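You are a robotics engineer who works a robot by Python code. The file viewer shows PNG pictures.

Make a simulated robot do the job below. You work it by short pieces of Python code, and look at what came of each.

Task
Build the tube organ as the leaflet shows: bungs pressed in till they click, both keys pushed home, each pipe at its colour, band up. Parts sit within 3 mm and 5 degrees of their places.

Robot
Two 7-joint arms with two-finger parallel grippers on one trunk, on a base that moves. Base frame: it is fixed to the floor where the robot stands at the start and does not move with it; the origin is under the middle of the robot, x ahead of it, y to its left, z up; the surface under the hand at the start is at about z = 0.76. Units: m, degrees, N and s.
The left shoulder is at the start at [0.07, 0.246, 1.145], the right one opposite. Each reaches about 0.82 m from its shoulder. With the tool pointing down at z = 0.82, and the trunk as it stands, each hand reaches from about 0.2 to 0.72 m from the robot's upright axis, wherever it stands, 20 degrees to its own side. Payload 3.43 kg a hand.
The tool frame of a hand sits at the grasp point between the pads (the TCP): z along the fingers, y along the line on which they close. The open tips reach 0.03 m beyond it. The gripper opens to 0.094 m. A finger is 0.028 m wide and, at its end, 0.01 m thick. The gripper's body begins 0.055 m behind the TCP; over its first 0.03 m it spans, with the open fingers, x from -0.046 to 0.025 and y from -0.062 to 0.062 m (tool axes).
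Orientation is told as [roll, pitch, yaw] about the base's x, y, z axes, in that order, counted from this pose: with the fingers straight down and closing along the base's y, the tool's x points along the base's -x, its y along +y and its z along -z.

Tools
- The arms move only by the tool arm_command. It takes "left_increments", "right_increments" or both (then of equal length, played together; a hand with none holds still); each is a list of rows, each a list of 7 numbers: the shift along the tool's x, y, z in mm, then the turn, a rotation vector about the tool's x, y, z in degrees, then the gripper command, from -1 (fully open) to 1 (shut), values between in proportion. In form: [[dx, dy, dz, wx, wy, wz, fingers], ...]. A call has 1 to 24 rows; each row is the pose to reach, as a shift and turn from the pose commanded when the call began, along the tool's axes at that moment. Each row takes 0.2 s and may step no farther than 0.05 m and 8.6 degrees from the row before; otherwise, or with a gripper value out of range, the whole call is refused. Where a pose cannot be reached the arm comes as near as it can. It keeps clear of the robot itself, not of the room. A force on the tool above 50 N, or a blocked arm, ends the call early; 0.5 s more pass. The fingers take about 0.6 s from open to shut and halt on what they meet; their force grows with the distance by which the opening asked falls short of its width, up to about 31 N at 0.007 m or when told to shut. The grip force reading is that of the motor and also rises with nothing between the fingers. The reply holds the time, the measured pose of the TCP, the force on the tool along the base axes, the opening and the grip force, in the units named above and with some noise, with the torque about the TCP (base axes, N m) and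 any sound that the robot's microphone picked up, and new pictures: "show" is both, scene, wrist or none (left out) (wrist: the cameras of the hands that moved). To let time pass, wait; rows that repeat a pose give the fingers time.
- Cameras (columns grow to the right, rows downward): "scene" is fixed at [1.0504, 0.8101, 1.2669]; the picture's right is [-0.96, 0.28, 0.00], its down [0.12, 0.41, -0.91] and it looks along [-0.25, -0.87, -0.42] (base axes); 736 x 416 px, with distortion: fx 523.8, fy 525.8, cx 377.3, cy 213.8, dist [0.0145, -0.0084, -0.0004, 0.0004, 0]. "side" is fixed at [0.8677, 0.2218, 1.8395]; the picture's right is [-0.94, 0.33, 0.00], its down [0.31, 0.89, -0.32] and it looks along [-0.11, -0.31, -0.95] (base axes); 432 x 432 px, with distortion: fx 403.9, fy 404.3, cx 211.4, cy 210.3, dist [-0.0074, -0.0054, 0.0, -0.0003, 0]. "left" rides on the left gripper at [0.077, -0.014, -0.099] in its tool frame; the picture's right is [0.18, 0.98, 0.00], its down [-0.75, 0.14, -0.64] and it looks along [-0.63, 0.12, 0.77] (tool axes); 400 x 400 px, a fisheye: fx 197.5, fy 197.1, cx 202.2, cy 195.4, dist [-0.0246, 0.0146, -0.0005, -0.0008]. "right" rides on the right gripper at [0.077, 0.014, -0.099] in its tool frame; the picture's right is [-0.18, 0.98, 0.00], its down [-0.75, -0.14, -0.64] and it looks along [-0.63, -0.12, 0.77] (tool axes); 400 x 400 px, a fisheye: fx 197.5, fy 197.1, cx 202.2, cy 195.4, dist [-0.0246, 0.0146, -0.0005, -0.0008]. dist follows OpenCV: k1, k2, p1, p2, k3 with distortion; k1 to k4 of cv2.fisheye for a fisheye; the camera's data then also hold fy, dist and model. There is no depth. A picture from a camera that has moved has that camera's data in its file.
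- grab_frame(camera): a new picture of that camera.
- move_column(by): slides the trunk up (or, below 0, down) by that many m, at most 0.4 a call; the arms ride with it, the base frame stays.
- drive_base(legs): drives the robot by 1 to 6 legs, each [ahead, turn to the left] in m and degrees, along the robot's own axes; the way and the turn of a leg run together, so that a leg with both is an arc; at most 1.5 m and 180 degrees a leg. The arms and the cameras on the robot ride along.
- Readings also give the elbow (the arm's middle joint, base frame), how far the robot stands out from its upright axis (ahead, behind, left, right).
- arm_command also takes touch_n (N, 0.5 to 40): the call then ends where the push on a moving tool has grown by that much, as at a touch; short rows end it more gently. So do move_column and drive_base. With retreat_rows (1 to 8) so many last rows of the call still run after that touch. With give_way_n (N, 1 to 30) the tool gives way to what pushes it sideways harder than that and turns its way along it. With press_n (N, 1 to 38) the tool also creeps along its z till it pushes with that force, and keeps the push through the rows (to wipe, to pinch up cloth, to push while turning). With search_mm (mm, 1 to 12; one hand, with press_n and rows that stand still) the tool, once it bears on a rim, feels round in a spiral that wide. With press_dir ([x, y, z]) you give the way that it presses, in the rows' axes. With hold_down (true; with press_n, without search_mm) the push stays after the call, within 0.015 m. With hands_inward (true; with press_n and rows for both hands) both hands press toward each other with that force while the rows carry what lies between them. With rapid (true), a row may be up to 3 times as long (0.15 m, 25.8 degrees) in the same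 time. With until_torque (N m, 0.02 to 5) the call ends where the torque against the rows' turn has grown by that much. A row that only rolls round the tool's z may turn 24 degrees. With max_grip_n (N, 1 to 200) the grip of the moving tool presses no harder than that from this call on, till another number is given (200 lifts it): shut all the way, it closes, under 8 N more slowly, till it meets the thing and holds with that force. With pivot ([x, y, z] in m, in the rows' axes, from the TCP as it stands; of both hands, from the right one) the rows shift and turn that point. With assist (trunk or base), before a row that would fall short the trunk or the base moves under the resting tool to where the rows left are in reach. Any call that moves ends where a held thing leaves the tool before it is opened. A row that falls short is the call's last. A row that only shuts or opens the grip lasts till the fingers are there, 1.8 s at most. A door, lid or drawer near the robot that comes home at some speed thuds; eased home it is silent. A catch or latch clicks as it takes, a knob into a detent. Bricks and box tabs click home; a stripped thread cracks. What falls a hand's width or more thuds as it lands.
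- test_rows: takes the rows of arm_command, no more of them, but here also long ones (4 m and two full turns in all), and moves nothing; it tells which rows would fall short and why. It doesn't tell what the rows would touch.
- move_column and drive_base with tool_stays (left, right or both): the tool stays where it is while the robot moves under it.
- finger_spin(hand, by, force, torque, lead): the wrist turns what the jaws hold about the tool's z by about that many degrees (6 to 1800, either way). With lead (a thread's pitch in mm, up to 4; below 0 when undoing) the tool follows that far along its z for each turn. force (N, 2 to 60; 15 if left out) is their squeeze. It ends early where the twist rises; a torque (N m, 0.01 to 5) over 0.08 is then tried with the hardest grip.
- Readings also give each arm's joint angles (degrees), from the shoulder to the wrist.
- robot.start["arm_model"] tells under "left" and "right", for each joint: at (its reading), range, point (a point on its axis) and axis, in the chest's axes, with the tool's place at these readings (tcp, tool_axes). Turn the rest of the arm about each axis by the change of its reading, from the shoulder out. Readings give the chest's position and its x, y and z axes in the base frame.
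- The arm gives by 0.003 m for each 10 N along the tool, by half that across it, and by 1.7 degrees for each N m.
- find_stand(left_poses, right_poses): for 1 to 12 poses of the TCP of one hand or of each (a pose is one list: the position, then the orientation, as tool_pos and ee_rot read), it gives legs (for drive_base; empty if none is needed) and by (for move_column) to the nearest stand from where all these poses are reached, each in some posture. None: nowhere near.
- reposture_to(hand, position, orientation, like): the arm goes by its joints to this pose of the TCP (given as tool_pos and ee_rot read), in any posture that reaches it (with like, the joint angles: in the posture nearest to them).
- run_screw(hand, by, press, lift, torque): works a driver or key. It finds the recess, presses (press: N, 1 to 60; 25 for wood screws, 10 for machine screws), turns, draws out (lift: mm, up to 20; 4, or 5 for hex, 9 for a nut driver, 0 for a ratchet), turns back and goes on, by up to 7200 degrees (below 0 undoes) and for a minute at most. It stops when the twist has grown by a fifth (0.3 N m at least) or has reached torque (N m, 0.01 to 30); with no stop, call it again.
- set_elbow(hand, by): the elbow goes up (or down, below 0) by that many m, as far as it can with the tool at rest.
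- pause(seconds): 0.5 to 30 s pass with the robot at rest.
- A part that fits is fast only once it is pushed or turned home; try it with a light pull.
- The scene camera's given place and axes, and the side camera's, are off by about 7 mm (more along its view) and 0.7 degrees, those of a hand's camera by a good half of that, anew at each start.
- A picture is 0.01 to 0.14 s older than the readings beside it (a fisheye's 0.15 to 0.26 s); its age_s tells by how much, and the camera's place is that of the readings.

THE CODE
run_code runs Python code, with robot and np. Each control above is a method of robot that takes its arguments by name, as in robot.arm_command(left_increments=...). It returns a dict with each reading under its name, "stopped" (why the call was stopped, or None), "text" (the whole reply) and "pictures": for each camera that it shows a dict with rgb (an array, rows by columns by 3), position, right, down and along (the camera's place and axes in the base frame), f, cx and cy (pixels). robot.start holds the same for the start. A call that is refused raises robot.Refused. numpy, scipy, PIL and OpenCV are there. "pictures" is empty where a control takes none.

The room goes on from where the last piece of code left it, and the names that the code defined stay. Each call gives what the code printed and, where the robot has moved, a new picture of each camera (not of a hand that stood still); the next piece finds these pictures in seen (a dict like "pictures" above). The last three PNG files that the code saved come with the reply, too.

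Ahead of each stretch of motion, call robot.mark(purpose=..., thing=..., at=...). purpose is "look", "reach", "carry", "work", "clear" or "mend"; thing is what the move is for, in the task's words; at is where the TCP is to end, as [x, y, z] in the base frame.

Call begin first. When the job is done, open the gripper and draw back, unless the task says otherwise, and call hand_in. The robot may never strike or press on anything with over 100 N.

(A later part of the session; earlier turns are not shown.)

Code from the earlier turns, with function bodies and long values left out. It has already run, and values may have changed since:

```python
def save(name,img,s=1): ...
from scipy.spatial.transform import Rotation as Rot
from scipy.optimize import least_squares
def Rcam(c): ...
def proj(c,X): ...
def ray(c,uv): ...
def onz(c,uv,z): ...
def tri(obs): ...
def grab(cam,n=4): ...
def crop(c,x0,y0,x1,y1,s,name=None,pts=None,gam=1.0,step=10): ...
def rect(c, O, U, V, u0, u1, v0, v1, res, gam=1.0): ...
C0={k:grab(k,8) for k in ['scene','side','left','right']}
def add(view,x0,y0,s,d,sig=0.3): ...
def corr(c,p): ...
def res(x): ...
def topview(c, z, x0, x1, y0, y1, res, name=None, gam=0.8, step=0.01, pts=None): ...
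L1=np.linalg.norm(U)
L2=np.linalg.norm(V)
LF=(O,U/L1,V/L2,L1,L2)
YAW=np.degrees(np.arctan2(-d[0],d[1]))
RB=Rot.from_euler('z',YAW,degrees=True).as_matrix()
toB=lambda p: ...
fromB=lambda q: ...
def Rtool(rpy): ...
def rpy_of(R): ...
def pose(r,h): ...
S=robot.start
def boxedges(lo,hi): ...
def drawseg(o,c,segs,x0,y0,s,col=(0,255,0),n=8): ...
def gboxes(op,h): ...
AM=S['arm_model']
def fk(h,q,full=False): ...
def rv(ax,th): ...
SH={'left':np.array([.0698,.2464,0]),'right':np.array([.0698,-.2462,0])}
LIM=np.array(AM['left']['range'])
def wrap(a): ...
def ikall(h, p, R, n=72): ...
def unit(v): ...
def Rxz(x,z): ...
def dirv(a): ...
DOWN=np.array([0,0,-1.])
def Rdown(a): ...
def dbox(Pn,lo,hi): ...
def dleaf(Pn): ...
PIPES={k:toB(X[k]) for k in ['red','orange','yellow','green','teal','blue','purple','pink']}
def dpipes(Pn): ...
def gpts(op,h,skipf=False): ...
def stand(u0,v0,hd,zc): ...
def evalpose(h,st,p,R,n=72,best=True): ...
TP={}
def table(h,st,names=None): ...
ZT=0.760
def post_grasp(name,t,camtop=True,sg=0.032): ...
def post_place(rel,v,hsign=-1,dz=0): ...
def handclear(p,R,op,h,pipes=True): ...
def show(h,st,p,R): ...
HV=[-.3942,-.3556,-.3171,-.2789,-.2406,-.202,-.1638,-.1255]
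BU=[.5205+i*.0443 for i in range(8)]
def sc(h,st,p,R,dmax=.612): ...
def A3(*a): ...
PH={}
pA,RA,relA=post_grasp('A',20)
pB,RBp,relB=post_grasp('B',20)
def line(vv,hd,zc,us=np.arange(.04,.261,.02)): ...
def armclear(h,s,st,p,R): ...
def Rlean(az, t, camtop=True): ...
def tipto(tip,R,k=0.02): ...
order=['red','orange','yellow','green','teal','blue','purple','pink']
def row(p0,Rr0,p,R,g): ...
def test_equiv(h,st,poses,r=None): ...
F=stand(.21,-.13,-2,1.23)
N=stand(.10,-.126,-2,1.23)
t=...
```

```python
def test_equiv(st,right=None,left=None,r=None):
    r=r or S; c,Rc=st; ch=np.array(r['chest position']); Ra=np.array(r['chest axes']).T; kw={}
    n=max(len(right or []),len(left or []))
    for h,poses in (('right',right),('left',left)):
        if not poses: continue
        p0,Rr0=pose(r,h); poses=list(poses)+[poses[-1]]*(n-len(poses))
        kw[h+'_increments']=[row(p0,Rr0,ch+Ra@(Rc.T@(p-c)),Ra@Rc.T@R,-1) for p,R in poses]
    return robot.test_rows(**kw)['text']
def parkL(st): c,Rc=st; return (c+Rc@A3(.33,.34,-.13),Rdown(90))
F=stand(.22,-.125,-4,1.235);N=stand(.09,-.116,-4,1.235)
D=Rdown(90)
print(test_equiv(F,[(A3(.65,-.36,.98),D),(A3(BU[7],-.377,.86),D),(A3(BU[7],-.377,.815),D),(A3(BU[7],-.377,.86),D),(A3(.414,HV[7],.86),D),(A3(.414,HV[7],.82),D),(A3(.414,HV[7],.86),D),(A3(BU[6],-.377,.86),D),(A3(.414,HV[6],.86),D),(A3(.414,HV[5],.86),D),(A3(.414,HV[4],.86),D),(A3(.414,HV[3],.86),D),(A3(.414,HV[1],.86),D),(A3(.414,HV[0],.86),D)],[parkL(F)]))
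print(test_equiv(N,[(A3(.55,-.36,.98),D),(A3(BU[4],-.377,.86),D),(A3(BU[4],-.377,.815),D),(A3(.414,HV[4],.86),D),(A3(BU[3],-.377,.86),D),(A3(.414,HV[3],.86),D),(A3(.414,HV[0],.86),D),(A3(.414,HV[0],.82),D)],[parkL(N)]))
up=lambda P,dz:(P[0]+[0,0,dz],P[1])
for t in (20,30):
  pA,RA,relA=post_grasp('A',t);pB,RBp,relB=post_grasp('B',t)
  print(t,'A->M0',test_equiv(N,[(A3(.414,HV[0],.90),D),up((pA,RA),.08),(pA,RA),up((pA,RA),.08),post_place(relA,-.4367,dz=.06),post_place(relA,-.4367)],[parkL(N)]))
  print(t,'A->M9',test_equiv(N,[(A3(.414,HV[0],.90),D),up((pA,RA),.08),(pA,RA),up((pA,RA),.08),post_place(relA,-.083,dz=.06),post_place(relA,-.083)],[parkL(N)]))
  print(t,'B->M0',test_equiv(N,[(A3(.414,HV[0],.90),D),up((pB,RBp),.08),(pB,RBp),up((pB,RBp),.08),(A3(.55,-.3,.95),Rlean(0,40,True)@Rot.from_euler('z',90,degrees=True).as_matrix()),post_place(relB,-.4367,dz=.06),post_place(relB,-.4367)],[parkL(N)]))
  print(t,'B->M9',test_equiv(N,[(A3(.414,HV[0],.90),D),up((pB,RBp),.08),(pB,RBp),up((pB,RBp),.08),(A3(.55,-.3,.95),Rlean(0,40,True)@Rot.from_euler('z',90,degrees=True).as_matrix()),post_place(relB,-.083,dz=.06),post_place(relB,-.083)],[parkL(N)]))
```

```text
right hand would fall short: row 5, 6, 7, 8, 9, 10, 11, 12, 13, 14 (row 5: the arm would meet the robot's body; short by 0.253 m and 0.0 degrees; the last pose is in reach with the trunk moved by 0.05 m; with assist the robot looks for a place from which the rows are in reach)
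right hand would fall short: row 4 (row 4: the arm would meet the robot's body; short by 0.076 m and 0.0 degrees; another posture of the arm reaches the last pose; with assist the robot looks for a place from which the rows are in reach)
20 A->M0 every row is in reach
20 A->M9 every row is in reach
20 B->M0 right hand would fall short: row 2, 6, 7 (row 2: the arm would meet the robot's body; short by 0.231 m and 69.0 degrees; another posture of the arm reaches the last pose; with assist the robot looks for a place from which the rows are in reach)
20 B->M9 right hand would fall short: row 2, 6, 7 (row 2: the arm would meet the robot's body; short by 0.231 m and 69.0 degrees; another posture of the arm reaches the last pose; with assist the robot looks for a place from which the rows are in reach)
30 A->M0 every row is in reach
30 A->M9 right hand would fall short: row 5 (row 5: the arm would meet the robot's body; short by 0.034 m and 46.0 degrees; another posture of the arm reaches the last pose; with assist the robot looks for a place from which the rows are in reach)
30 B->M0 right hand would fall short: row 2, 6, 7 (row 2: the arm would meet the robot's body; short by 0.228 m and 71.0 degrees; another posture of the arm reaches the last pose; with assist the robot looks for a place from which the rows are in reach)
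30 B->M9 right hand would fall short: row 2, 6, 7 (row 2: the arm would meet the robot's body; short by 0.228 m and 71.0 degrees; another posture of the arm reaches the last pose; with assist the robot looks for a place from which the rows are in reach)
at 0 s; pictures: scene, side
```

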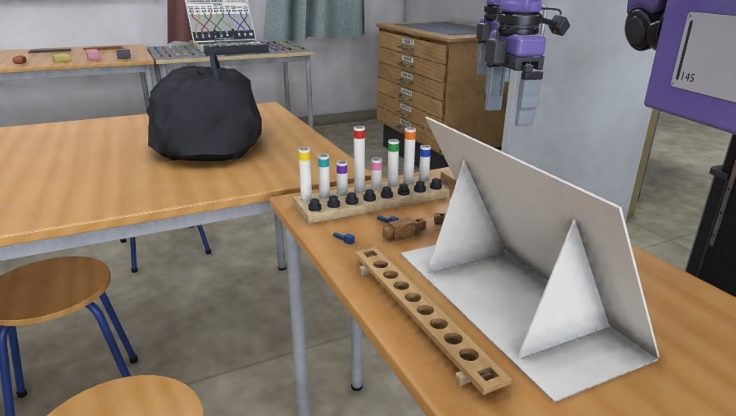

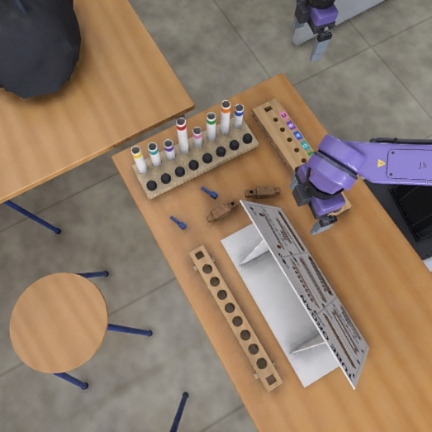

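```python
I=stand(0,0,0,1.145)
def testrel(right=None,left=None):
    # poses in the robot's own axes
    return test_equiv(I,right,left)
for a in (180,135,90,45,0,-135,-90):
    Dn=Rdown(a); mid=Rdown(180+wrap(a-180)/2 if a!=0 else 90)
    L=[(A3(.5,-.3,.9),mid),(A3(.55,-.25,.8),Dn)]+[(A3(.55-.035*i,-.25+.025*i,.77),Dn) for i in range(1,11)]
    print(a,testrel(L,[(A3(.33,.34,1.0),Rdown(180))]))
```

```text
180 right hand would fall short: row 7 (row 7: the arm would meet the robot's body; short by 0.031 m and 0.0 degrees; another posture of the arm reaches the last pose; with assist the robot looks for a place from which the rows are in reach)
135 right hand would fall short: row 7, 10, 11, 12 (row 7: the arm would meet the robot's body; short by 0.03 m and 0.0 degrees; another posture of the arm reaches the last pose; with assist the robot looks for a place from which the rows are in reach)
90 right hand would fall short: row 7, 9, 10, 11, 12 (row 7: the arm would meet the robot's body; short by 0.033 m and 0.0 degrees; another posture of the arm reaches the last pose; with assist the robot looks for a place from which the rows are in reach)
45 right hand would fall short: row 7, 8, 9, 10, 11, 12 (row 7: the arm would meet the robot's body; short by 0.04 m and 0.0 degrees; another posture of the arm reaches the last pose; with assist the robot looks for a place from which the rows are in reach)
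0 right hand would fall short: row 6, 7, 8, 9, 10, 11, 12 (row 6: the arm would meet the robot's body; short by 0.009 m and 0.0 degrees; another posture of the arm reaches the last pose; with assist the robot looks for a place from which the rows are in reach)
-135 right hand would fall short: row 7 (row 7: the arm would meet the robot's body; short by 0.004 m and 0.0 degrees; another posture of the arm reaches the last pose; with assist the robot looks for a place from which the rows are in reach)
-90 right hand would fall short: row 8 (row 8: the arm would meet the robot's body; short by 0.028 m and 0.0 degrees; another posture of the arm reaches the last pose; with assist the robot looks for a place from which the rows are in reach)
at 0 s; pictures: scene, side
```

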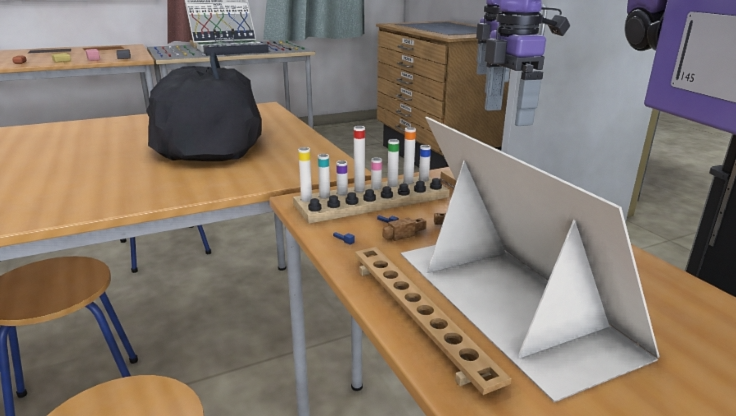

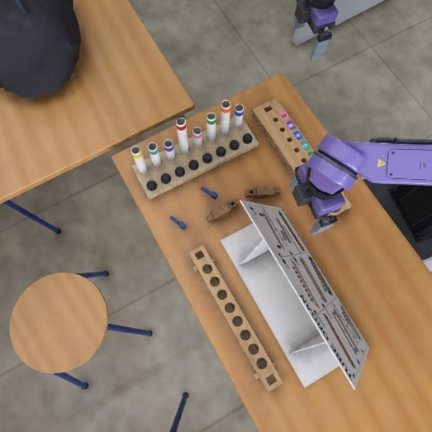

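```python
def jac(h,q):
    p,R,pts,axs=fk(h,q,True); return p,R,np.vstack([np.cross(axs,p-pts).T,axs.T]),pts
def swivel(h,q):
    p,R,pts,axs=fk(h,q,True); A=unit(pts[5]-SH[h]); upv=unit(np.array([0,0,1.])-A*A[2]); sd=np.cross(A,upv)*(1 if h=='right' else -1)
    e=pts[3]-SH[h]; return np.degrees(np.arctan2(e@sd,e@upv))
def interp(P0,P1,s):
    return P0[0]+(P1[0]-P0[0])*s, P0[1]@Rot.from_rotvec(Rot.from_matrix(P0[1].T@P1[1]).as_rotvec()*s).as_matrix()
def track(h,q,poses,step=0.02):
    # poses in chest axes; least-motion tracking
    q=np.array(q,float); out=[]; cur=fk(h,q)
    for P in poses:
        n=int(max(np.linalg.norm(P[0]-cur[0])/step,Rot.from_matrix(cur[1].T@P[1]).magnitude()/.07))+1
        for i in range(1,n+1):
            pt,Rt=interp(cur,P,i/n)
            for it in range(4):
                p,R,J,_=jac(h,q); e=np.r_[pt-p,Rot.from_matrix(Rt@R.T).as_rotvec()]
                free=np.ones(7,bool)
                for k in range(3):
                    Jf=J*free; dq=np.degrees(Jf.T@np.linalg.solve(Jf@Jf.T+1e-5*np.eye(6),e))
                    bad=((q+dq<LIM[:,0])|(q+dq>LIM[:,1]))&free
                    if not bad.any(): break
                    free&=~bad
                q=np.clip(q+dq,LIM[:,0],LIM[:,1])
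        cur=P; p,R,pts,_=fk(h,q,True); out.append(np.r_[q,pts[3],swivel(h,q),np.linalg.norm(p-P[0])*1000])
    return np.array(out)
np.set_printoptions(precision=3,suppress=True,linewidth=170)
for a in (180,90,0,-90):
    Dn=Rdown(a); mid=Rdown(180+wrap(a-180)/2 if a!=0 else 90)
    L=[(A3(.5,-.3,.9),mid),(A3(.55,-.25,.8),Dn)]+[(A3(.55-.035*i,-.25+.025*i,.77),Dn) for i in range(1,7)]
    print(a);print(track('right',AM['right']['at'],[(p-[0,0,1.145],R) for p,R in L])[[1,4,5,6,7]].round(2))
```

```text
180
[[116.71  -8.72  -9.33  83.9   32.18 -40.74  -3.92   0.34  -0.21   0.1  -12.87   0.  ]
 [122.93 -16.92   0.91 106.02  33.59 -20.49  -7.3    0.32  -0.16   0.13  -9.26   0.  ]
 [125.74 -19.67   5.56 112.2   34.58 -15.3   -6.9    0.31  -0.15   0.13  -7.59   0.  ]
 [128.26 -22.6   10.8  117.38  35.86 -10.52  -5.8    0.3   -0.13   0.14  -5.71   0.  ]
 [129.6  -22.81  17.59 121.54   3.34  -5.14  27.75   0.29  -0.13   0.15  -0.19   0.  ]]
90
[[113.53 -19.86 -21.58  83.9   57.67 -47.36  74.18   0.33  -0.16   0.09 -29.14   0.  ]
 [122.83 -22.76  -2.79 106.02  50.94 -24.07  71.1    0.31  -0.14   0.12 -16.16   0.  ]
 [126.02 -22.88   3.92 112.2   46.5  -17.26  74.21   0.3   -0.13   0.13 -11.25   0.  ]
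 [128.33 -22.96  10.67 117.38  37.73 -10.72  82.65   0.3   -0.13   0.14  -6.1    0.  ]
 [129.65 -22.95  17.55 121.54   5.11  -5.15 116.07   0.29  -0.13   0.15  -0.35   0.  ]]
0
[[112.18 -22.76 -25.19  83.89  63.91 -49.8  162.11   0.33  -0.15   0.08 -33.57   0.  ]
 [122.84 -22.55  -2.66 106.01  50.38 -23.93 161.45   0.31  -0.14   0.12 -15.91   0.  ]
 [126.   -22.68   4.03 112.19  45.79 -17.13 164.72   0.3   -0.13   0.13 -11.01   0.  ]
 [128.28 -22.86  10.28 117.76  40.93 -10.52 169.05   0.3   -0.13   0.14  -6.39   3.13]
 [129.61 -22.86  15.75 123.28  40.27  -3.64 169.05   0.29  -0.13   0.15  -1.98  13.26]]
-90
[[117.24   5.69   5.04  83.9   -2.51 -39.57 -71.98   0.34  -0.27   0.11   7.44   0.  ]
 [122.19  -6.74   7.2  106.01  -4.38 -18.69 -67.05   0.33  -0.21   0.13   2.8    0.  ]
 [124.63 -11.68   9.66 112.19  -3.54 -13.54 -64.76   0.32  -0.18   0.14   1.59   0.  ]
 [126.99 -16.98  13.12 117.37  -2.05  -8.99 -62.17   0.31  -0.16   0.14   0.67   0.  ]
 [129.51 -22.55  17.66 121.54   0.14  -5.14 -59.22   0.29  -0.13   0.15   0.1    0.  ]]
at 0 s; pictures: none, as the robot has not moved
```

```python
LAST={'r':S}; GRIP={'left':-1.,'right':-1.}; LOG=[]
def gval(op): return float(np.clip(1-2*op/0.094,-1,1))
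def poseB(h,r=None):
    p,R=pose(r or LAST['r'],h); return toB(p),RB.T@R
def standnow(r=None):
    r=r or LAST['r']; return toB(r['chest position']),RB.T@np.array(r['chest axes']).T
def rep(r,hs=('right',)):
    LAST['r']=r; LOG.append({k:v for k,v in r.items() if k!='pictures'})
    known={'stopped','text','time_s','pictures','trunk travel left (down, up)','robot x, y, heading','stands out','chest position','chest axes'}
    ex={k:v for k,v in r.items() if k not in known and not k.startswith(('left_','right_'))}
    ex.update({k:v for k,v in r.items() if k.startswith(hs) and k.split('_',1)[-1] not in ('tool_pos','ee_rot','force','wrist_torque','opening','gripper_force','joint angles','elbow')})
    print('t',r['time_s'],'stopped',r['stopped'],ex,'chest z',r['chest position'][2])
    for h in hs:
        p,R=poseB(h,r)
        print('  ',h,'uvz',(p*1000).round(1),'x',R[:,0].round(3),'z',R[:,2].round(3),'F',toB(r[h+'_force']).round(1),'T',toB(r[h+'_wrist_torque']).round(2),'op',r[h+'_opening'],'gf',r[h+'_gripper_force'],'\n      q',r[h+'_joint angles'],'swivel',round(swivel(h,r[h+'_joint angles'])))
    return r
def dense(P0,way,rnd=0.03):
    # polyline of poses with rounded corners
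    W=[P0]+list(way); out=[W[0]]
    def seglen(a,b): return max(np.linalg.norm(a[0]-b[0]),Rot.from_matrix(a[1].T@b[1]).magnitude()*0.3,1e-6)
    cur=W[0]
    for i in range(1,len(W)):
        if i<len(W)-1:
            la,lb=seglen(W[i-1],W[i]),seglen(W[i],W[i+1]); rr=rnd[i-1] if np.ndim(rnd) else rnd
            a=interp(W[i],W[i-1],min(rr/la,.5)); b=interp(W[i],W[i+1],min(rr/lb,.5))
            out+=[interp(cur,a,s) for s in np.linspace(0,1,21)[1:]]
            out+=[interp(interp(a,W[i],s),interp(W[i],b,s),s) for s in np.linspace(0,1,13)[1:]]; cur=b
        else: out+=[interp(cur,W[i],s) for s in np.linspace(0,1,21)[1:]]
    return out
def sample(P0,way,vmax=.04,wmax=7.5,rnd=.03,n=None,acc=0.35):
    Dn=dense(P0,way,rnd)
    ds=[max(np.linalg.norm(a[0]-b[0])/vmax,np.degrees(Rot.from_matrix(a[1].T@b[1]).magnitude())/wmax,1e-9) for a,b in zip(Dn,Dn[1:])]
    s=np.r_[0,np.cumsum(ds)]; Lq=s[-1]
    m=n or 1
    while True:
        v=np.minimum(1,acc*np.minimum(np.arange(1,m+1),np.arange(m,0,-1)))
        if v.sum()>=Lq or n: break
        m+=1
    ss=np.cumsum(v)/v.sum()*Lq; out=[]
    for x_ in ss:
        i=min(np.searchsorted(s,x_-1e-12),len(s)-1); i=max(i,1); out.append(interp(Dn[i-1],Dn[i],np.clip((x_-s[i-1])/(s[i]-s[i-1]),0,1)))
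    return out
def mkrows(P0,poses,g0,g1=None,gspan=(0,1)):
    g1=g0 if g1 is None else g1; n=len(poses)
    return [row(P0[0],P0[1],p,R,g0+(g1-g0)*np.clip(((i+1)/n-gspan[0])/(gspan[1]-gspan[0]),0,1)) for i,(p,R) in enumerate(poses)]
def pathclear(h,poses,op):
    G=gpts(op,h); A=np.array([G@R.T+p for p,R in poses])
    return dict(leaf=round(dleaf(A).min()*1000),pipes=round(dpipes(A).min()*1000) if PIPES else None,zmin=round((A[...,2].min()-ZT)*1000,1))
def mark(purpose,thing,at): robot.mark(purpose=purpose,thing=thing,at=[float(a) for a in fromB(at)])
def go(h,way,op=None,g=None,gspan=(0,1),hold=0,P0=None,dry=False,test=True,vmax=.04,wmax=7.5,rnd=.03,acc=.35,show='none',**kw):
    P0=P0 or poseB(h); g1=gval(op) if op is not None else (GRIP[h] if g is None else g)
    poses=sample(P0,way,vmax,wmax,rnd,acc=acc); rows=mkrows(P0,poses,GRIP[h],g1,gspan); rows+=[rows[-1]]*hold
    if len(rows)>24: raise ValueError('rows %d'%len(rows))
    if test or dry:
        t=robot.test_rows(**{h+'_increments':rows})['text']
        if dry: print(len(rows),'rows',t,pathclear(h,poses,max(LAST['r'][h+'_opening'],(1-g1)*.047))); return poses
        if 'every row' not in t: raise ValueError(t)
    r=robot.arm_command(**{h+'_increments':rows},show=show,**kw); GRIP[h]=g1
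    return rep(r,(h,))
# drive simulation
def simdrive(s0,legs):
    u,v,hd=s0; out=[(u,v,hd)]
    for a,t in legs:
        for i in range(20):
            hd+=t/40; u+=a/20*np.cos(np.radians(hd)); v+=a/20*np.sin(np.radians(hd)); hd+=t/40; out.append((u,v,hd))
    return np.array(out)
s0=(*toB([-.0005,-.0017,0])[:2],-YAW)
f=lambda x:(simdrive(s0,[(.05,x[0]),(x[1],0),(.05,x[2])])[-1]-[.22,-.125,-4])*[1000,1000,1]
xs=least_squares(f,[-25,.15,30]).x; legs=[(.05,xs[0]),(xs[1],0),(.05,xs[2])]; print(legs)
TRr=(A3(.47,-.21,-.16),Rdown(94)); TRl=(A3(.30,.33,-.13),Rdown(180))
for h,T in (('right',TRr),('left',TRl)):
    ps=[(stand(u,v,hd,1.235)[0]+stand(u,v,hd,1.235)[1]@T[0],stand(u,v,hd,1.235)[1]@T[1]) for u,v,hd in simdrive(s0,legs)]
    print(h,pathclear(h,ps,.094),np.array([p for p,R in ps])[::10])
s=ikall('right',*TRr,36); print(s[(s[:,13]>0)&(s[:,13]<100)].round(2))
L=[robot.grab_frame(camera='right')['pictures']['right'] for i in range(6)]
print(np.array([l['position'] for l in L])*1000,np.array([l['along'] for l in L])*1000)
```

```text
[(0.05, np.float64(-25.182230035196078)), (np.float64(0.15573092482614517), 0), (0.05, np.float64(30.616359339198443))]
right {'leaf': 177, 'pipes': 113, 'zmin': np.float64(285.0)} [[ 0.428 -0.286  1.075]
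 [ 0.38  -0.379  1.075]
 [ 0.313 -0.46   1.075]
 [ 0.377 -0.504  1.075]
 [ 0.441 -0.548  1.075]
 [ 0.57  -0.474  1.075]
 [ 0.674 -0.367  1.075]]
left {'leaf': 66, 'pipes': 403, 'zmin': np.float64(315.0)} [[ 0.349  0.275  1.105]
 [ 0.425  0.185  1.105]
 [ 0.48   0.081  1.105]
 [ 0.544  0.037  1.105]
 [ 0.608 -0.008  1.105]
 [ 0.588  0.092  1.105]
 [ 0.542  0.183  1.105]]
[[ 154.18    6.5     9.61  111.26  152.     52.3   -91.7     0.22   -0.27    0.25    0.47   -0.21    0.03   10.  ]
 [ 152.3    15.04   14.83  111.26  137.74   55.57  -82.71    0.23   -0.31    0.24    0.47   -0.21    0.03   20.  ]
 [ 149.48   23.36   20.63  111.26  124.36   60.66  -75.83    0.23   -0.35    0.22    0.47   -0.21    0.03   30.  ]
 [ 145.49   31.35   27.34  111.26  111.98   67.19  -71.17    0.24   -0.39    0.19    0.47   -0.21    0.03   40.  ]
 [ 139.93   38.81   35.42  111.26  100.46   74.85  -68.54    0.24   -0.41    0.17    0.47   -0.21    0.03   50.  ]
 [ 132.3    45.47   45.42  111.26   89.49   83.38  -67.76    0.25   -0.44    0.13    0.47   -0.21    0.03   60.  ]
 [ 122.01   50.91   57.98  111.26   78.71   92.67  -68.67    0.25   -0.46    0.09    0.47   -0.21    0.03   70.  ]
 [ 108.85   54.53   73.34  111.26   67.71  102.64  -71.26    0.25   -0.47    0.05    0.47   -0.21    0.03   80.  ]
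 [  93.69   55.75   90.68  111.26   56.03  113.37  -75.66    0.26   -0.47    0.01    0.47   -0.21    0.03   90.  ]
 [  78.61   54.33  107.93  111.26   43.02  125.06  -82.27    0.26   -0.46   -0.03    0.47   -0.21    0.03  100.  ]
 [ -40.07  141.19 -144.58  111.26  100.46   74.85  -68.54    0.24   -0.41    0.17    0.47   -0.21    0.03   50.  ]
 [ -47.7   134.53 -134.58  111.26   89.49   83.38  -67.76    0.25   -0.44    0.13    0.47   -0.21    0.03   60.  ]
 [ -57.99  129.09 -122.02  111.26   78.71   92.67  -68.67    0.25   -0.46    0.09    0.47   -0.21    0.03   70.  ]
 [ 154.18    6.5     9.61  111.26   -0.42  -52.3   115.88    0.22   -0.27    0.25    0.47   -0.21    0.03   10.  ]
 [ 152.3    15.04   14.83  111.26  -12.74  -55.57  126.81    0.23   -0.31    0.24    0.47   -0.21    0.03   20.  ]
 [ 149.48   23.36   20.63  111.26  -23.03  -60.66  136.78    0.23   -0.35    0.22    0.47   -0.21    0.03   30.  ]
 [ 145.49   31.35   27.34  111.26  -31.27  -67.19  145.58    0.24   -0.39    0.19    0.47   -0.21    0.03   40.  ]
 [ 139.93   38.81   35.42  111.26  -37.66  -74.85  153.33    0.24   -0.41    0.17    0.47   -0.21    0.03   50.  ]
 [ 132.3    45.47   45.42  111.26  -42.5   -83.38  160.26    0.25   -0.44    0.13    0.47   -0.21    0.03   60.  ]
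 [ 122.01   50.91   57.98  111.26  -46.    -92.67  166.62    0.25   -0.46    0.09    0.47   -0.21    0.03   70.  ]
 [ -40.07  141.19 -144.58  111.26  -37.66  -74.85  153.33    0.24   -0.41    0.17    0.47   -0.21    0.03   50.  ]
 [ -47.7   134.53 -134.58  111.26  -42.5   -83.38  160.26    0.25   -0.44    0.13    0.47   -0.21    0.03   60.  ]
 [ -57.99  129.09 -122.02  111.26  -46.    -92.67  166.62    0.25   -0.46    0.09    0.47   -0.21    0.03   70.  ]]
[[ 326.4 -357.3 1146.7]
 [ 326.4 -357.3 1146.7]
 [ 326.4 -357.3 1146.7]
 [ 326.4 -357.3 1146.7]
 [ 326.4 -357.3 1146.7]
 [ 326.4 -357.3 1146.7]] [[ 632.9 -117.2 -765.4]
 [ 632.9 -117.2 -765.4]
 [ 632.9 -117.2 -765.4]
 [ 632.9 -117.2 -765.4]
 [ 632.9 -117.2 -765.4]
 [ 632.9 -117.2 -765.4]]
at 0 s; pictures: none, as the robot has not moved
```

```python
def ranges(h,st,p,R,minc=5):
    T=evalpose(h,st,p,R,n=72,best=False)
    if T is None: return 'none'
    T=T[(T[:,14]>minc)&(T[:,15]>minc)&(T[:,1]>-15)&(T[:,1]<90)]; s=''
    for sg in (1,-1):
        A=T[T[:,5]*sg>0]
        if len(A)==0: s+=' | %+d: --'%sg; continue
        k=np.argmin(abs(A[:,13]-45))
        s+=' | %+d: sw %d..%d  @%d %s'%(sg,A[:,13].min(),A[:,13].max(),A[k,13],A[k,:7].round().astype(int).tolist())
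    return s
pA,RA,relA=post_grasp('A',25);pB,RBp,relB=post_grasp('B',25);pB2,RB2,relB2=post_grasp('B',45,False)
for nm,st,P in [('b8',F,(A3(BU[7],-.377,.815),D)),('h8',F,(A3(.414,HV[7],.83),D)),('h6',F,(A3(.414,HV[5],.83),D)),('b5',N,(A3(BU[4],-.377,.815),D)),('b1',N,(A3(BU[0],-.377,.815),D)),('h5',N,(A3(.414,HV[4],.83),D)),('h1',N,(A3(.414,HV[0],.83),D)),
  ('pA',N,(pA,RA)),('A M0',N,post_place(relA,-.4367)),('A M9',N,post_place(relA,-.083)),('pB',N,(pB,RBp)),('pB2',N,(pB2,RB2)),('B2 M0',N,post_place(relB2,-.4367)),('B2 M9',N,post_place(relB2,-.083)),
  ('K2 cam head',F,(A3(.81,-.24,.792),Rdown(113))),('K2 cam tip',F,(A3(.81,-.24,.792),Rdown(-67))),('kM9 180',N,(A3(.38,-.083,.872),Rdown(180))),('kM9 0',N,(A3(.38,-.083,.872),Rdown(0))),('kM0 180',N,(A3(.38,-.437,.872),Rdown(180))),('kM0 0',N,(A3(.38,-.437,.872),Rdown(0))),
  ('yel',N,tipto(PIPES['yellow']-[0,0,.012],Rlean(0,35,False))),('put h8',N,tipto([.414,HV[7],.96],Rlean(90,35,False))),('put h1',N,tipto([.414,HV[0],.87],Rlean(90,35,False))),
  ('yel top',N,tipto(PIPES['yellow']-[0,0,.012],Rlean(0,35,True))),('put h8',N,tipto([.414,HV[7],.96],Rlean(90,35,True))),('put h1',N,tipto([.414,HV[0],.87],Rlean(90,35,True)))]:
    print('%-12s'%nm,ranges('right',st,*P))
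for nm,st,P in [('rail90',F,(TP['rail'][0],D)),('put90',F,(TP['railput'][0],D)),('rail-90',F,(TP['rail'][0],Rdown(-90))),('put-90',F,(TP['railput'][0],Rdown(-90)))]:
    print('%-12s'%nm,ranges('left',st,*P))
```

```text
b8            | +1: sw -29..145  @45 [84, 12, 42, 42, 109, 64, -91] | -1: sw -29..145  @45 [84, 12, 42, 42, -36, -64, 124]
h8            | +1: sw -180..175  @54 [101, -14, 45, 122, 58, 51, 32] | -1: sw -180..175  @54 [101, -14, 45, 122, -95, -51, -122]
h6            | +1: sw -180..175  @45 [107, -9, 35, 132, 46, 43, 43] | -1: sw -180..175  @45 [107, -9, 35, 132, -111, -43, -114]
b5            | +1: sw -29..145  @45 [85, 14, 42, 44, 109, 63, -91] | -1: sw -29..145  @45 [85, 14, 42, 44, -37, -63, 124]
b1            | +1: sw -15..130  @45 [104, 33, 30, 101, 83, 43, -45] | -1: sw -15..130  @45 [104, 33, 30, 101, -75, -43, 157]
h5            | +1: sw 15..170  @45 [107, 13, 33, 119, 67, 42, -1] | -1: sw 15..140  @45 [107, 13, 33, 119, -92, -42, -159]
h1            | +1: sw -15..114  @45 [113, 43, 19, 124, 60, 42, -25] | -1: sw -15..114  @15 [120, 16, 5, 124, -108, -15, -170]
pA            | +1: sw 15..154  @45 [84, 3, 40, 54, 125, 74, 25] | -1: sw 4..154  @45 [84, 3, 40, 54, -14, -74, -114]
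A M0          | +1: sw -55..64  @45 [49, 77, 53, 124, -82, 78, 109] | -1: sw -55..64  @45 [49, 77, 53, 124, 142, -78, -27]
A M9          | +1: sw -180..175  @90 [64, -12, 41, 102, -46, 138, 86] | -1: sw -180..175  @90 [64, -12, 41, 102, -121, -138, 11]
pB            | +1: sw 9..145  @45 [89, 5, 38, 69, 67, 35, -112] | -1: sw 9..159  @45 [89, 5, 38, 69, -95, -35, 86]
pB2           | +1: sw 15..165  @45 [87, 6, 35, 80, 10, 46, 115] | -1: sw 15..130  @45 [87, 6, 35, 80, -146, -46, -41]
B2 M0         | +1: sw -40..64  @45 [105, 70, 5, 135, -48, 66, -73] | -1: sw -40..-29  @-29 [99, -2, -13, 135, -162, -98, -142]
B2 M9         | +1: sw -180..175  @75 [81, -13, 46, 111, -4, 108, -72] | -1: sw -170..145  @90 [71, -5, 51, 111, -120, -116, 171]
K2 cam head   | +1: sw 9..154  @45 [80, -4, 40, 38, 110, 63, -100] | -1: sw 9..154  @45 [80, -4, 40, 38, -36, -63, 114]
K2 cam tip    | +1: sw 9..154  @45 [80, -4, 40, 38, 110, 63, 80] | -1: sw 9..154  @45 [80, -4, 40, 38, -36, -63, -66]
kM9 180       | +1: sw -180..175  @45 [111, -12, 48, 110, 86, 47, -86] | -1: sw -180..175  @45 [111, -12, 48, 110, -70, -47, 119]
kM9 0         | +1: sw -180..175  @45 [111, -12, 48, 110, 86, 47, 94] | -1: sw -180..175  @45 [111, -12, 48, 110, -70, -47, -61]
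kM0 180       | +1: sw -24..90  @45 [133, 53, 3, 134, 60, 44, -125] | -1: sw -24..90  @45 [133, 53, 3, 134, -97, -44, 78]
kM0 0         | +1: sw -24..90  @45 [133, 53, 3, 134, 60, 44, 55] | -1: sw -24..90  @45 [133, 53, 3, 134, -97, -44, -102]
yel           | +1: sw -145..140  @45 [90, 20, 42, 45, 107, 29, -167] | -1: sw -45..140  @45 [90, 20, 42, 45, -58, -29, 28]
put h8        | +1: sw 4..165  @45 [126, 21, 38, 131, 107, 9, 163] | -1: sw 4..165  @45 [126, 21, 38, 131, -69, -9, -12]
put h1        | +1: sw -40..80  @45 [134, 61, 0, 120, 141, 32, 66] | -1: sw -40..80  @45 [134, 61, 0, 120, -23, -32, -97]
yel top       | +1: sw -145..140  @45 [90, 20, 42, 45, 107, 29, 13] | -1: sw -45..140  @45 [90, 20, 42, 45, -58, -29, -152]
put h8        | +1: sw 4..165  @45 [126, 21, 38, 131, 107, 9, -17] | -1: sw 4..45  @45 [126, 21, 38, 131, -69, -9, 168]
put h1        | +1: sw -40..80  @45 [134, 61, 0, 120, 141, 32, -114] | -1: sw -40..80  @45 [134, 61, 0, 120, -23, -32, 83]
rail90        | +1: sw 4..59  @45 [89, 18, 40, 63, 104, 54, 114] | -1: sw -15..59  @45 [89, 18, 40, 63, -48, -54, -38]
put90         | +1: sw -180..175  @80 [85, -14, 63, 105, 55, 79, -166] | -1: sw -180..175  @80 [85, -14, 63, 105, -80, -79, 59]
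rail-90       | +1: sw 4..59  @45 [89, 18, 40, 63, 104, 54, -66] | -1: sw -15..59  @45 [89, 18, 40, 63, -48, -54, 142]
put-90        | +1: sw -180..175  @80 [85, -14, 63, 105, 55, 79, 14] | -1: sw -180..175  @80 [85, -14, 63, 105, -80, -79, -121]
at 0 s; pictures: none, as the robot has not moved
```

```python
VIEWS={}
def snap(name,cam='right',n=4):
    c=grab(cam,n); c['cam']=cam; c['reading']={k:v for k,v in LAST['r'].items() if k!='pictures'}; VIEWS[name]=c; return c
for k in ('left','right'):
    VIEWS['s_'+k]=dict(C0[k],cam=k,reading={a:b for a,b in S.items() if a not in('pictures','arm_model')})
qt=np.array([139.93,38.81,35.42,111.26,100.46,74.85,-68.54]); q0=np.array(AM['right']['at'])
ps=[fk('right',q0+(qt-q0)*s) for s in np.linspace(0,1,11)]
ps=[(toB(p+[0,0,1.235]),RB.T@R) for p,R in ps]; print(pathclear('right',ps,.094))
mark('reach','bungs',A3(BU[7],-.377,.815))
r=rep(robot.move_column(by=0.09),('left','right'))
c,Rc=standnow()
mark('clear','leaflet',c+Rc@TRl[0])
go('left',[(c+Rc@TRl[0],Rc@TRl[1])])
snap('L1','left')
mark('reach','bungs',A3(BU[7],-.377,.815))
c,Rc=standnow(); pt=fromB(c+Rc@TRr[0]); Rt=RB@Rc@TRr[1]
r=rep(robot.reposture_to(hand='right',position=list(pt),orientation=list(rpy_of(Rt)),like=list(qt)))
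snap('R1')
save('a.png',rect(VIEWS['L1'],*LF[:3],-.01,L1+.01,-.01,L2+.01,0.0003,0.8))
crop(VIEWS['R1'],0,0,400,300,3.5,'b.png',step=20)
```

```text
{'leaf': 192, 'pipes': 151, 'zmin': np.float64(263.4)}
t 1.9 stopped None {} chest z 1.2346
   left uvz [ 583.8  -68.6 1152.4] x [-0.987  0.162  0.   ] z [ 0.  0. -1.] F [-0.4 -0.4 -0.1] T [-0.01  0.02 -0.01] op 0.0937 gf 0.1 
      q [132.4, -9.3, 27.8, 59.8, 10.9, -88.2, 55.8] swivel 15
   right uvz [ 337.1 -433.2 1136.9] x [-0.986  0.164  0.   ] z [-0.    -0.002 -1.   ] F [ 0.6  0.1 -0.6] T [-0.01  0.01 -0.01] op 0.0941 gf 0.0 
      q [167.8, -4.2, -24.1, 119.4, 27.4, -60.3, -13.7] swivel -9
t 5.3 stopped None {"left joints allow a turn about the tool's z of": [0.0, 0.0]} chest z 1.2343
   left uvz [ 351.3  275.6 1105.7] x [-0.986  0.166  0.003] z [-0.004 -0.005 -1.   ] F [-0.2  0.2 -0.3] T [ 0.02 -0.05 -0.02] op 0.0937 gf 0.0 
      q [153.7, 105.8, 43.9, 143.7, -27.4, -144.6, 102.9] swivel 107
t 8.5 stopped None {} chest z 1.2344
   right uvz [ 431.7 -284.1 1074.6] x [0.095 0.996 0.002] z [-0.002  0.002 -1.   ] F [-0.3  0.7 -0.2] T [0.   0.   0.04] op 0.0941 gf 0.1 
      q [139.4, 38.7, 35.8, 110.8, 100.4, 75.1, -68.7] swivel 50
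at 9 s; pictures: scene, right, left, side, a.png, b.png
```

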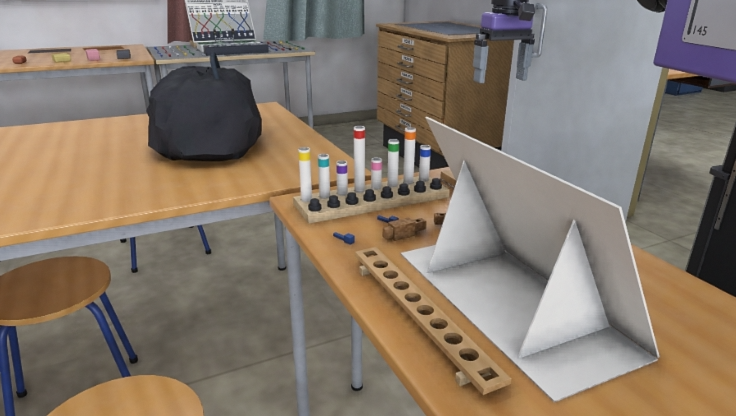

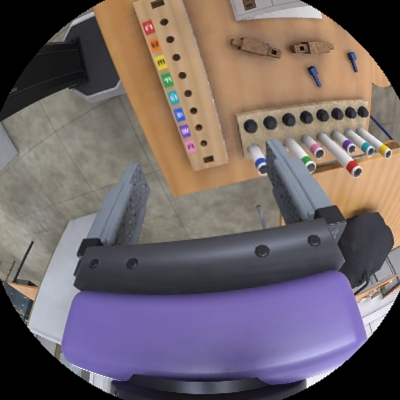

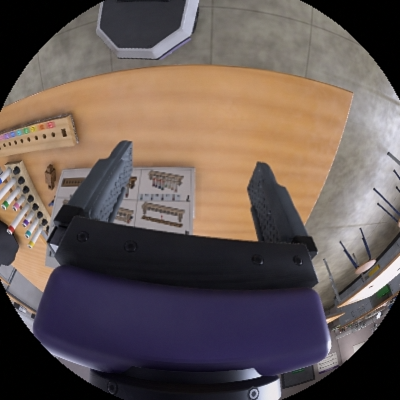

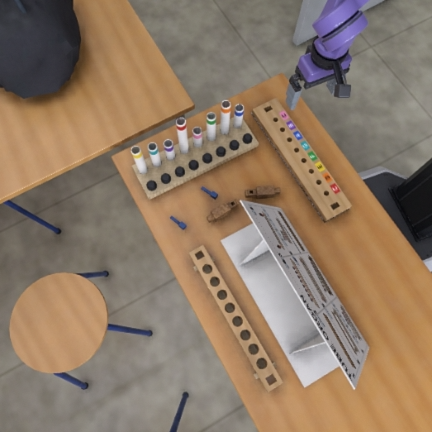

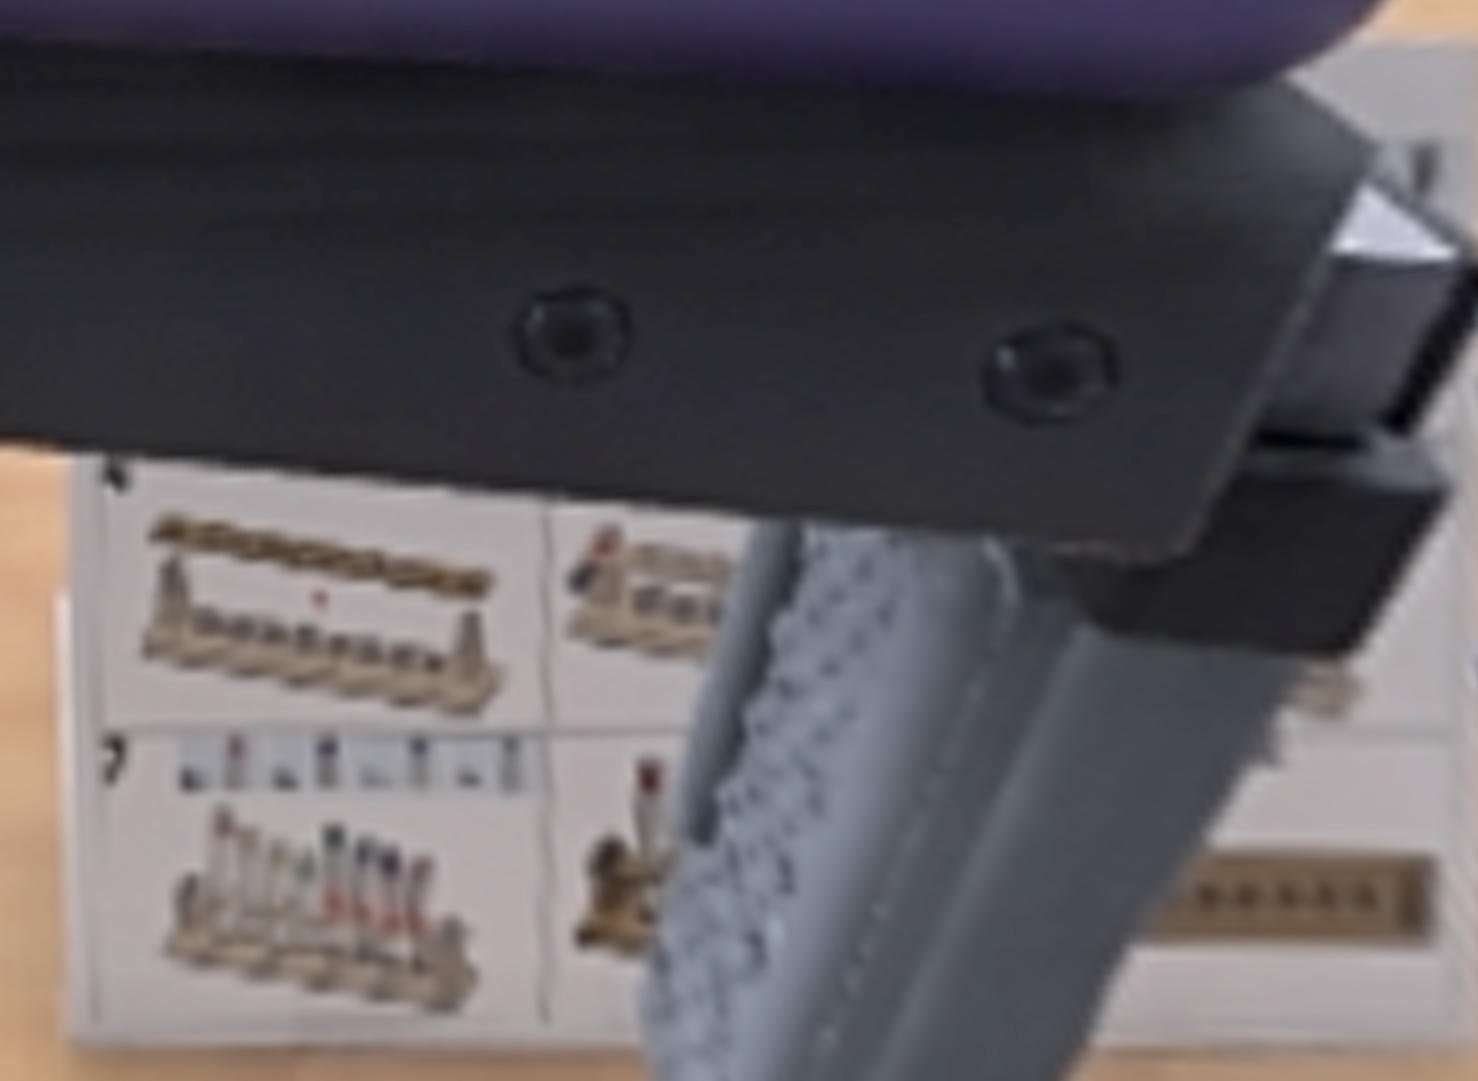

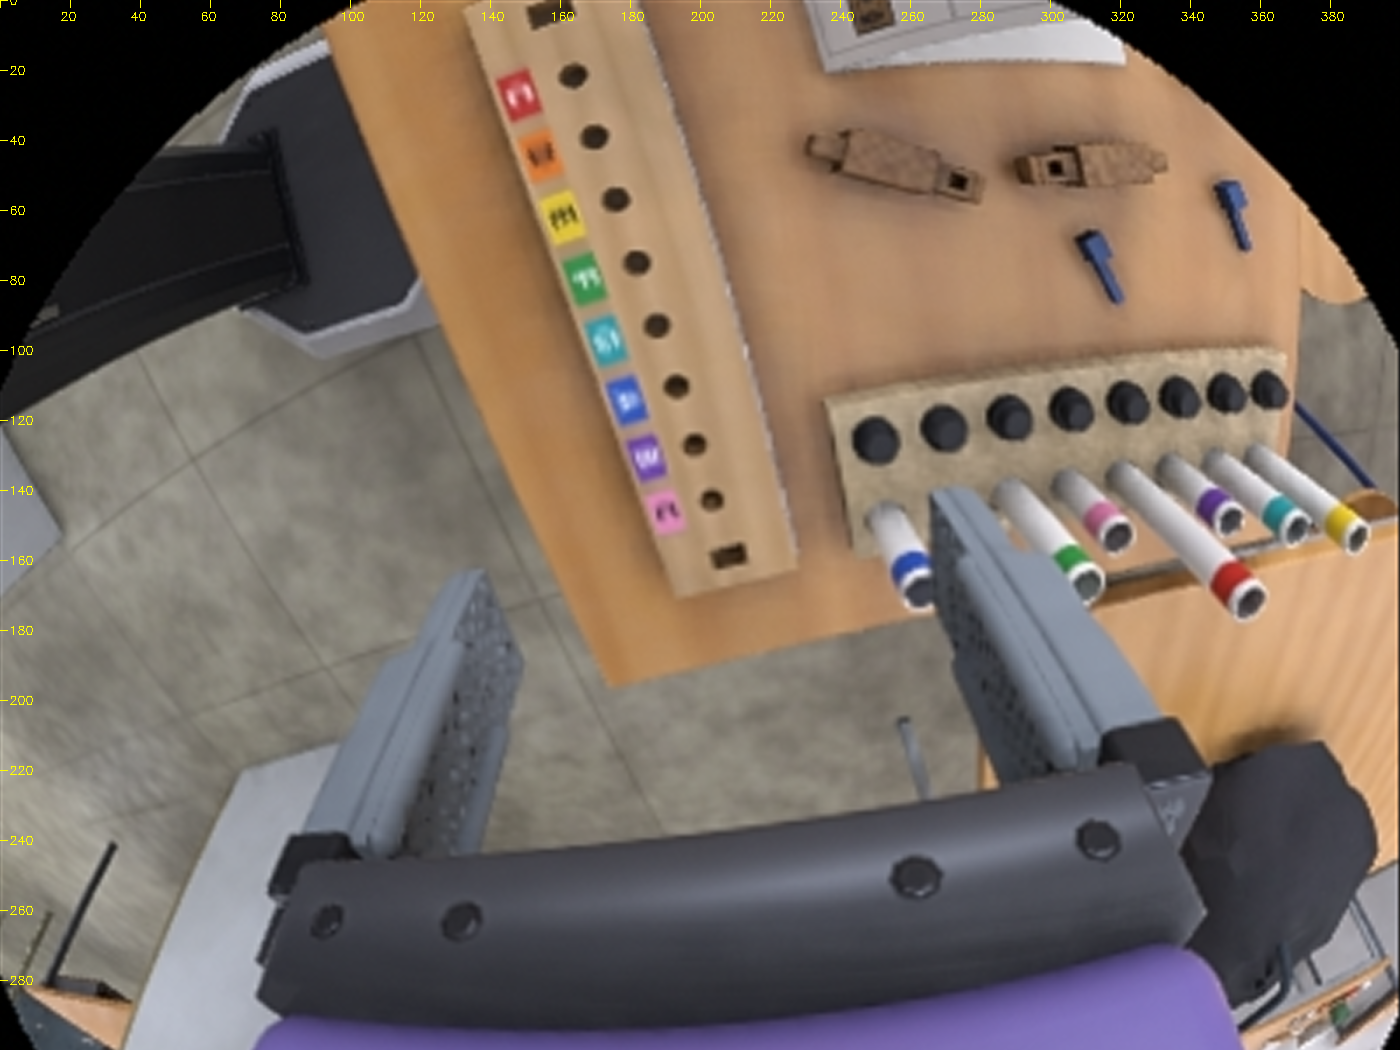

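```python
r=LAST['r']; print(r['stands out'],r['left_elbow'],r['robot x, y, heading'])
def cyc(bs,hs):
    L=[]
    for b,h in zip(bs,hs): L+=[(A3(BU[b],-.377,.86),D),(A3(BU[b],-.377,.815),D),(A3(BU[b],-.377,.85),D),(A3(.414,HV[h]+.005,.85),D),(A3(.414,HV[h]+.005,.822),D),(A3(.414,HV[h]+.005,.86),D)]
    return L
for u0 in (.20,.21,.22,.23):
    st=stand(u0,-.125,-4,1.235)
    print(u0,test_equiv(st,cyc([7,6,5],[7,6,5]),r=r))
for u0 in (.08,.10,.12):
    st=stand(u0,-.117,-4,1.235)
    print(u0,test_equiv(st,cyc([4,3,2,0],[4,3,2,0]),r=r))
```

```text
[0.535, 0.272, 0.605, 0.493] [0.0616, 0.5289, 1.1748] [-0.0005, -0.0017, 0.0]
0.2 every row is in reach
0.21 every row is in reach
0.22 every row is in reach
0.23 every row is in reach
0.08 every row is in reach
0.1 every row is in reach
0.12 every row is in reach
at 9 s; pictures: scene, side
```

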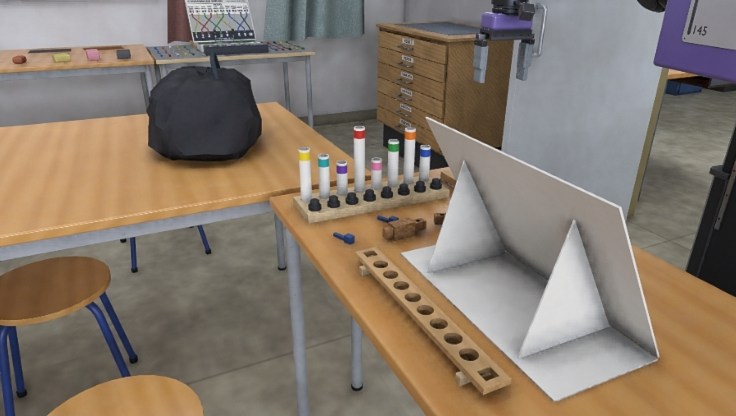

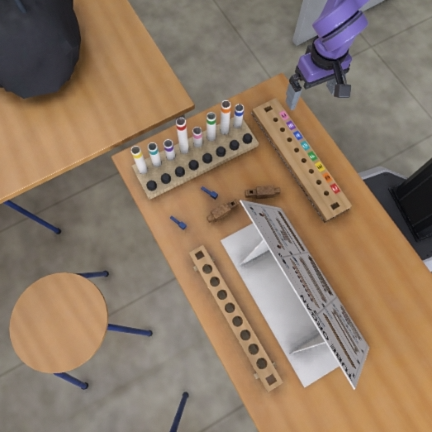

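```python
mark('reach','bungs',A3(BU[7],-.377,.815))
r=rep(robot.drive_base(legs=[[float(a),float(b)] for a,b in legs]),('left','right'))
print(r['robot x, y, heading'],standnow())
snap('R2'); snap('L2','left')
crop(VIEWS['R2'],0,0,400,300,3.5,'b.png',step=20)
save('a.png',rect(VIEWS['L2'],*LF[:3],-.01,L1+.01,-.01,L2+.01,0.0003,0.8))
```

```text
t 12.9 stopped None {} chest z 1.2343
   left uvz [ 542.8  184.4 1105.1] x [-0.998  0.069  0.003] z [-0.004 -0.002 -1.   ] F [-0.4  0.3  0.4] T [-0.    0.03  0.03] op 0.0937 gf 0.1 
      q [153.3, 106.0, 44.2, 143.9, -27.4, -144.8, 103.0] swivel 107
   right uvz [ 677.9 -365.4 1073.7] x [0.002 1.    0.   ] z [-0.005  0.    -1.   ] F [-0.6 -0.   0.3] T [-0.02 -0.04 -0.01] op 0.0941 gf 0.1 
      q [139.4, 38.7, 35.8, 110.7, 100.3, 75.2, -68.7] swivel 50
[0.2363, -0.0856, 5.4] (array([ 0.221, -0.123,  1.234]), array([[ 0.998,  0.069,  0.   ],
       [-0.069,  0.998, -0.   ],
       [-0.   ,  0.   ,  1.   ]]))
at 13 s; pictures: scene, right, left, side, b.png, a.png
```

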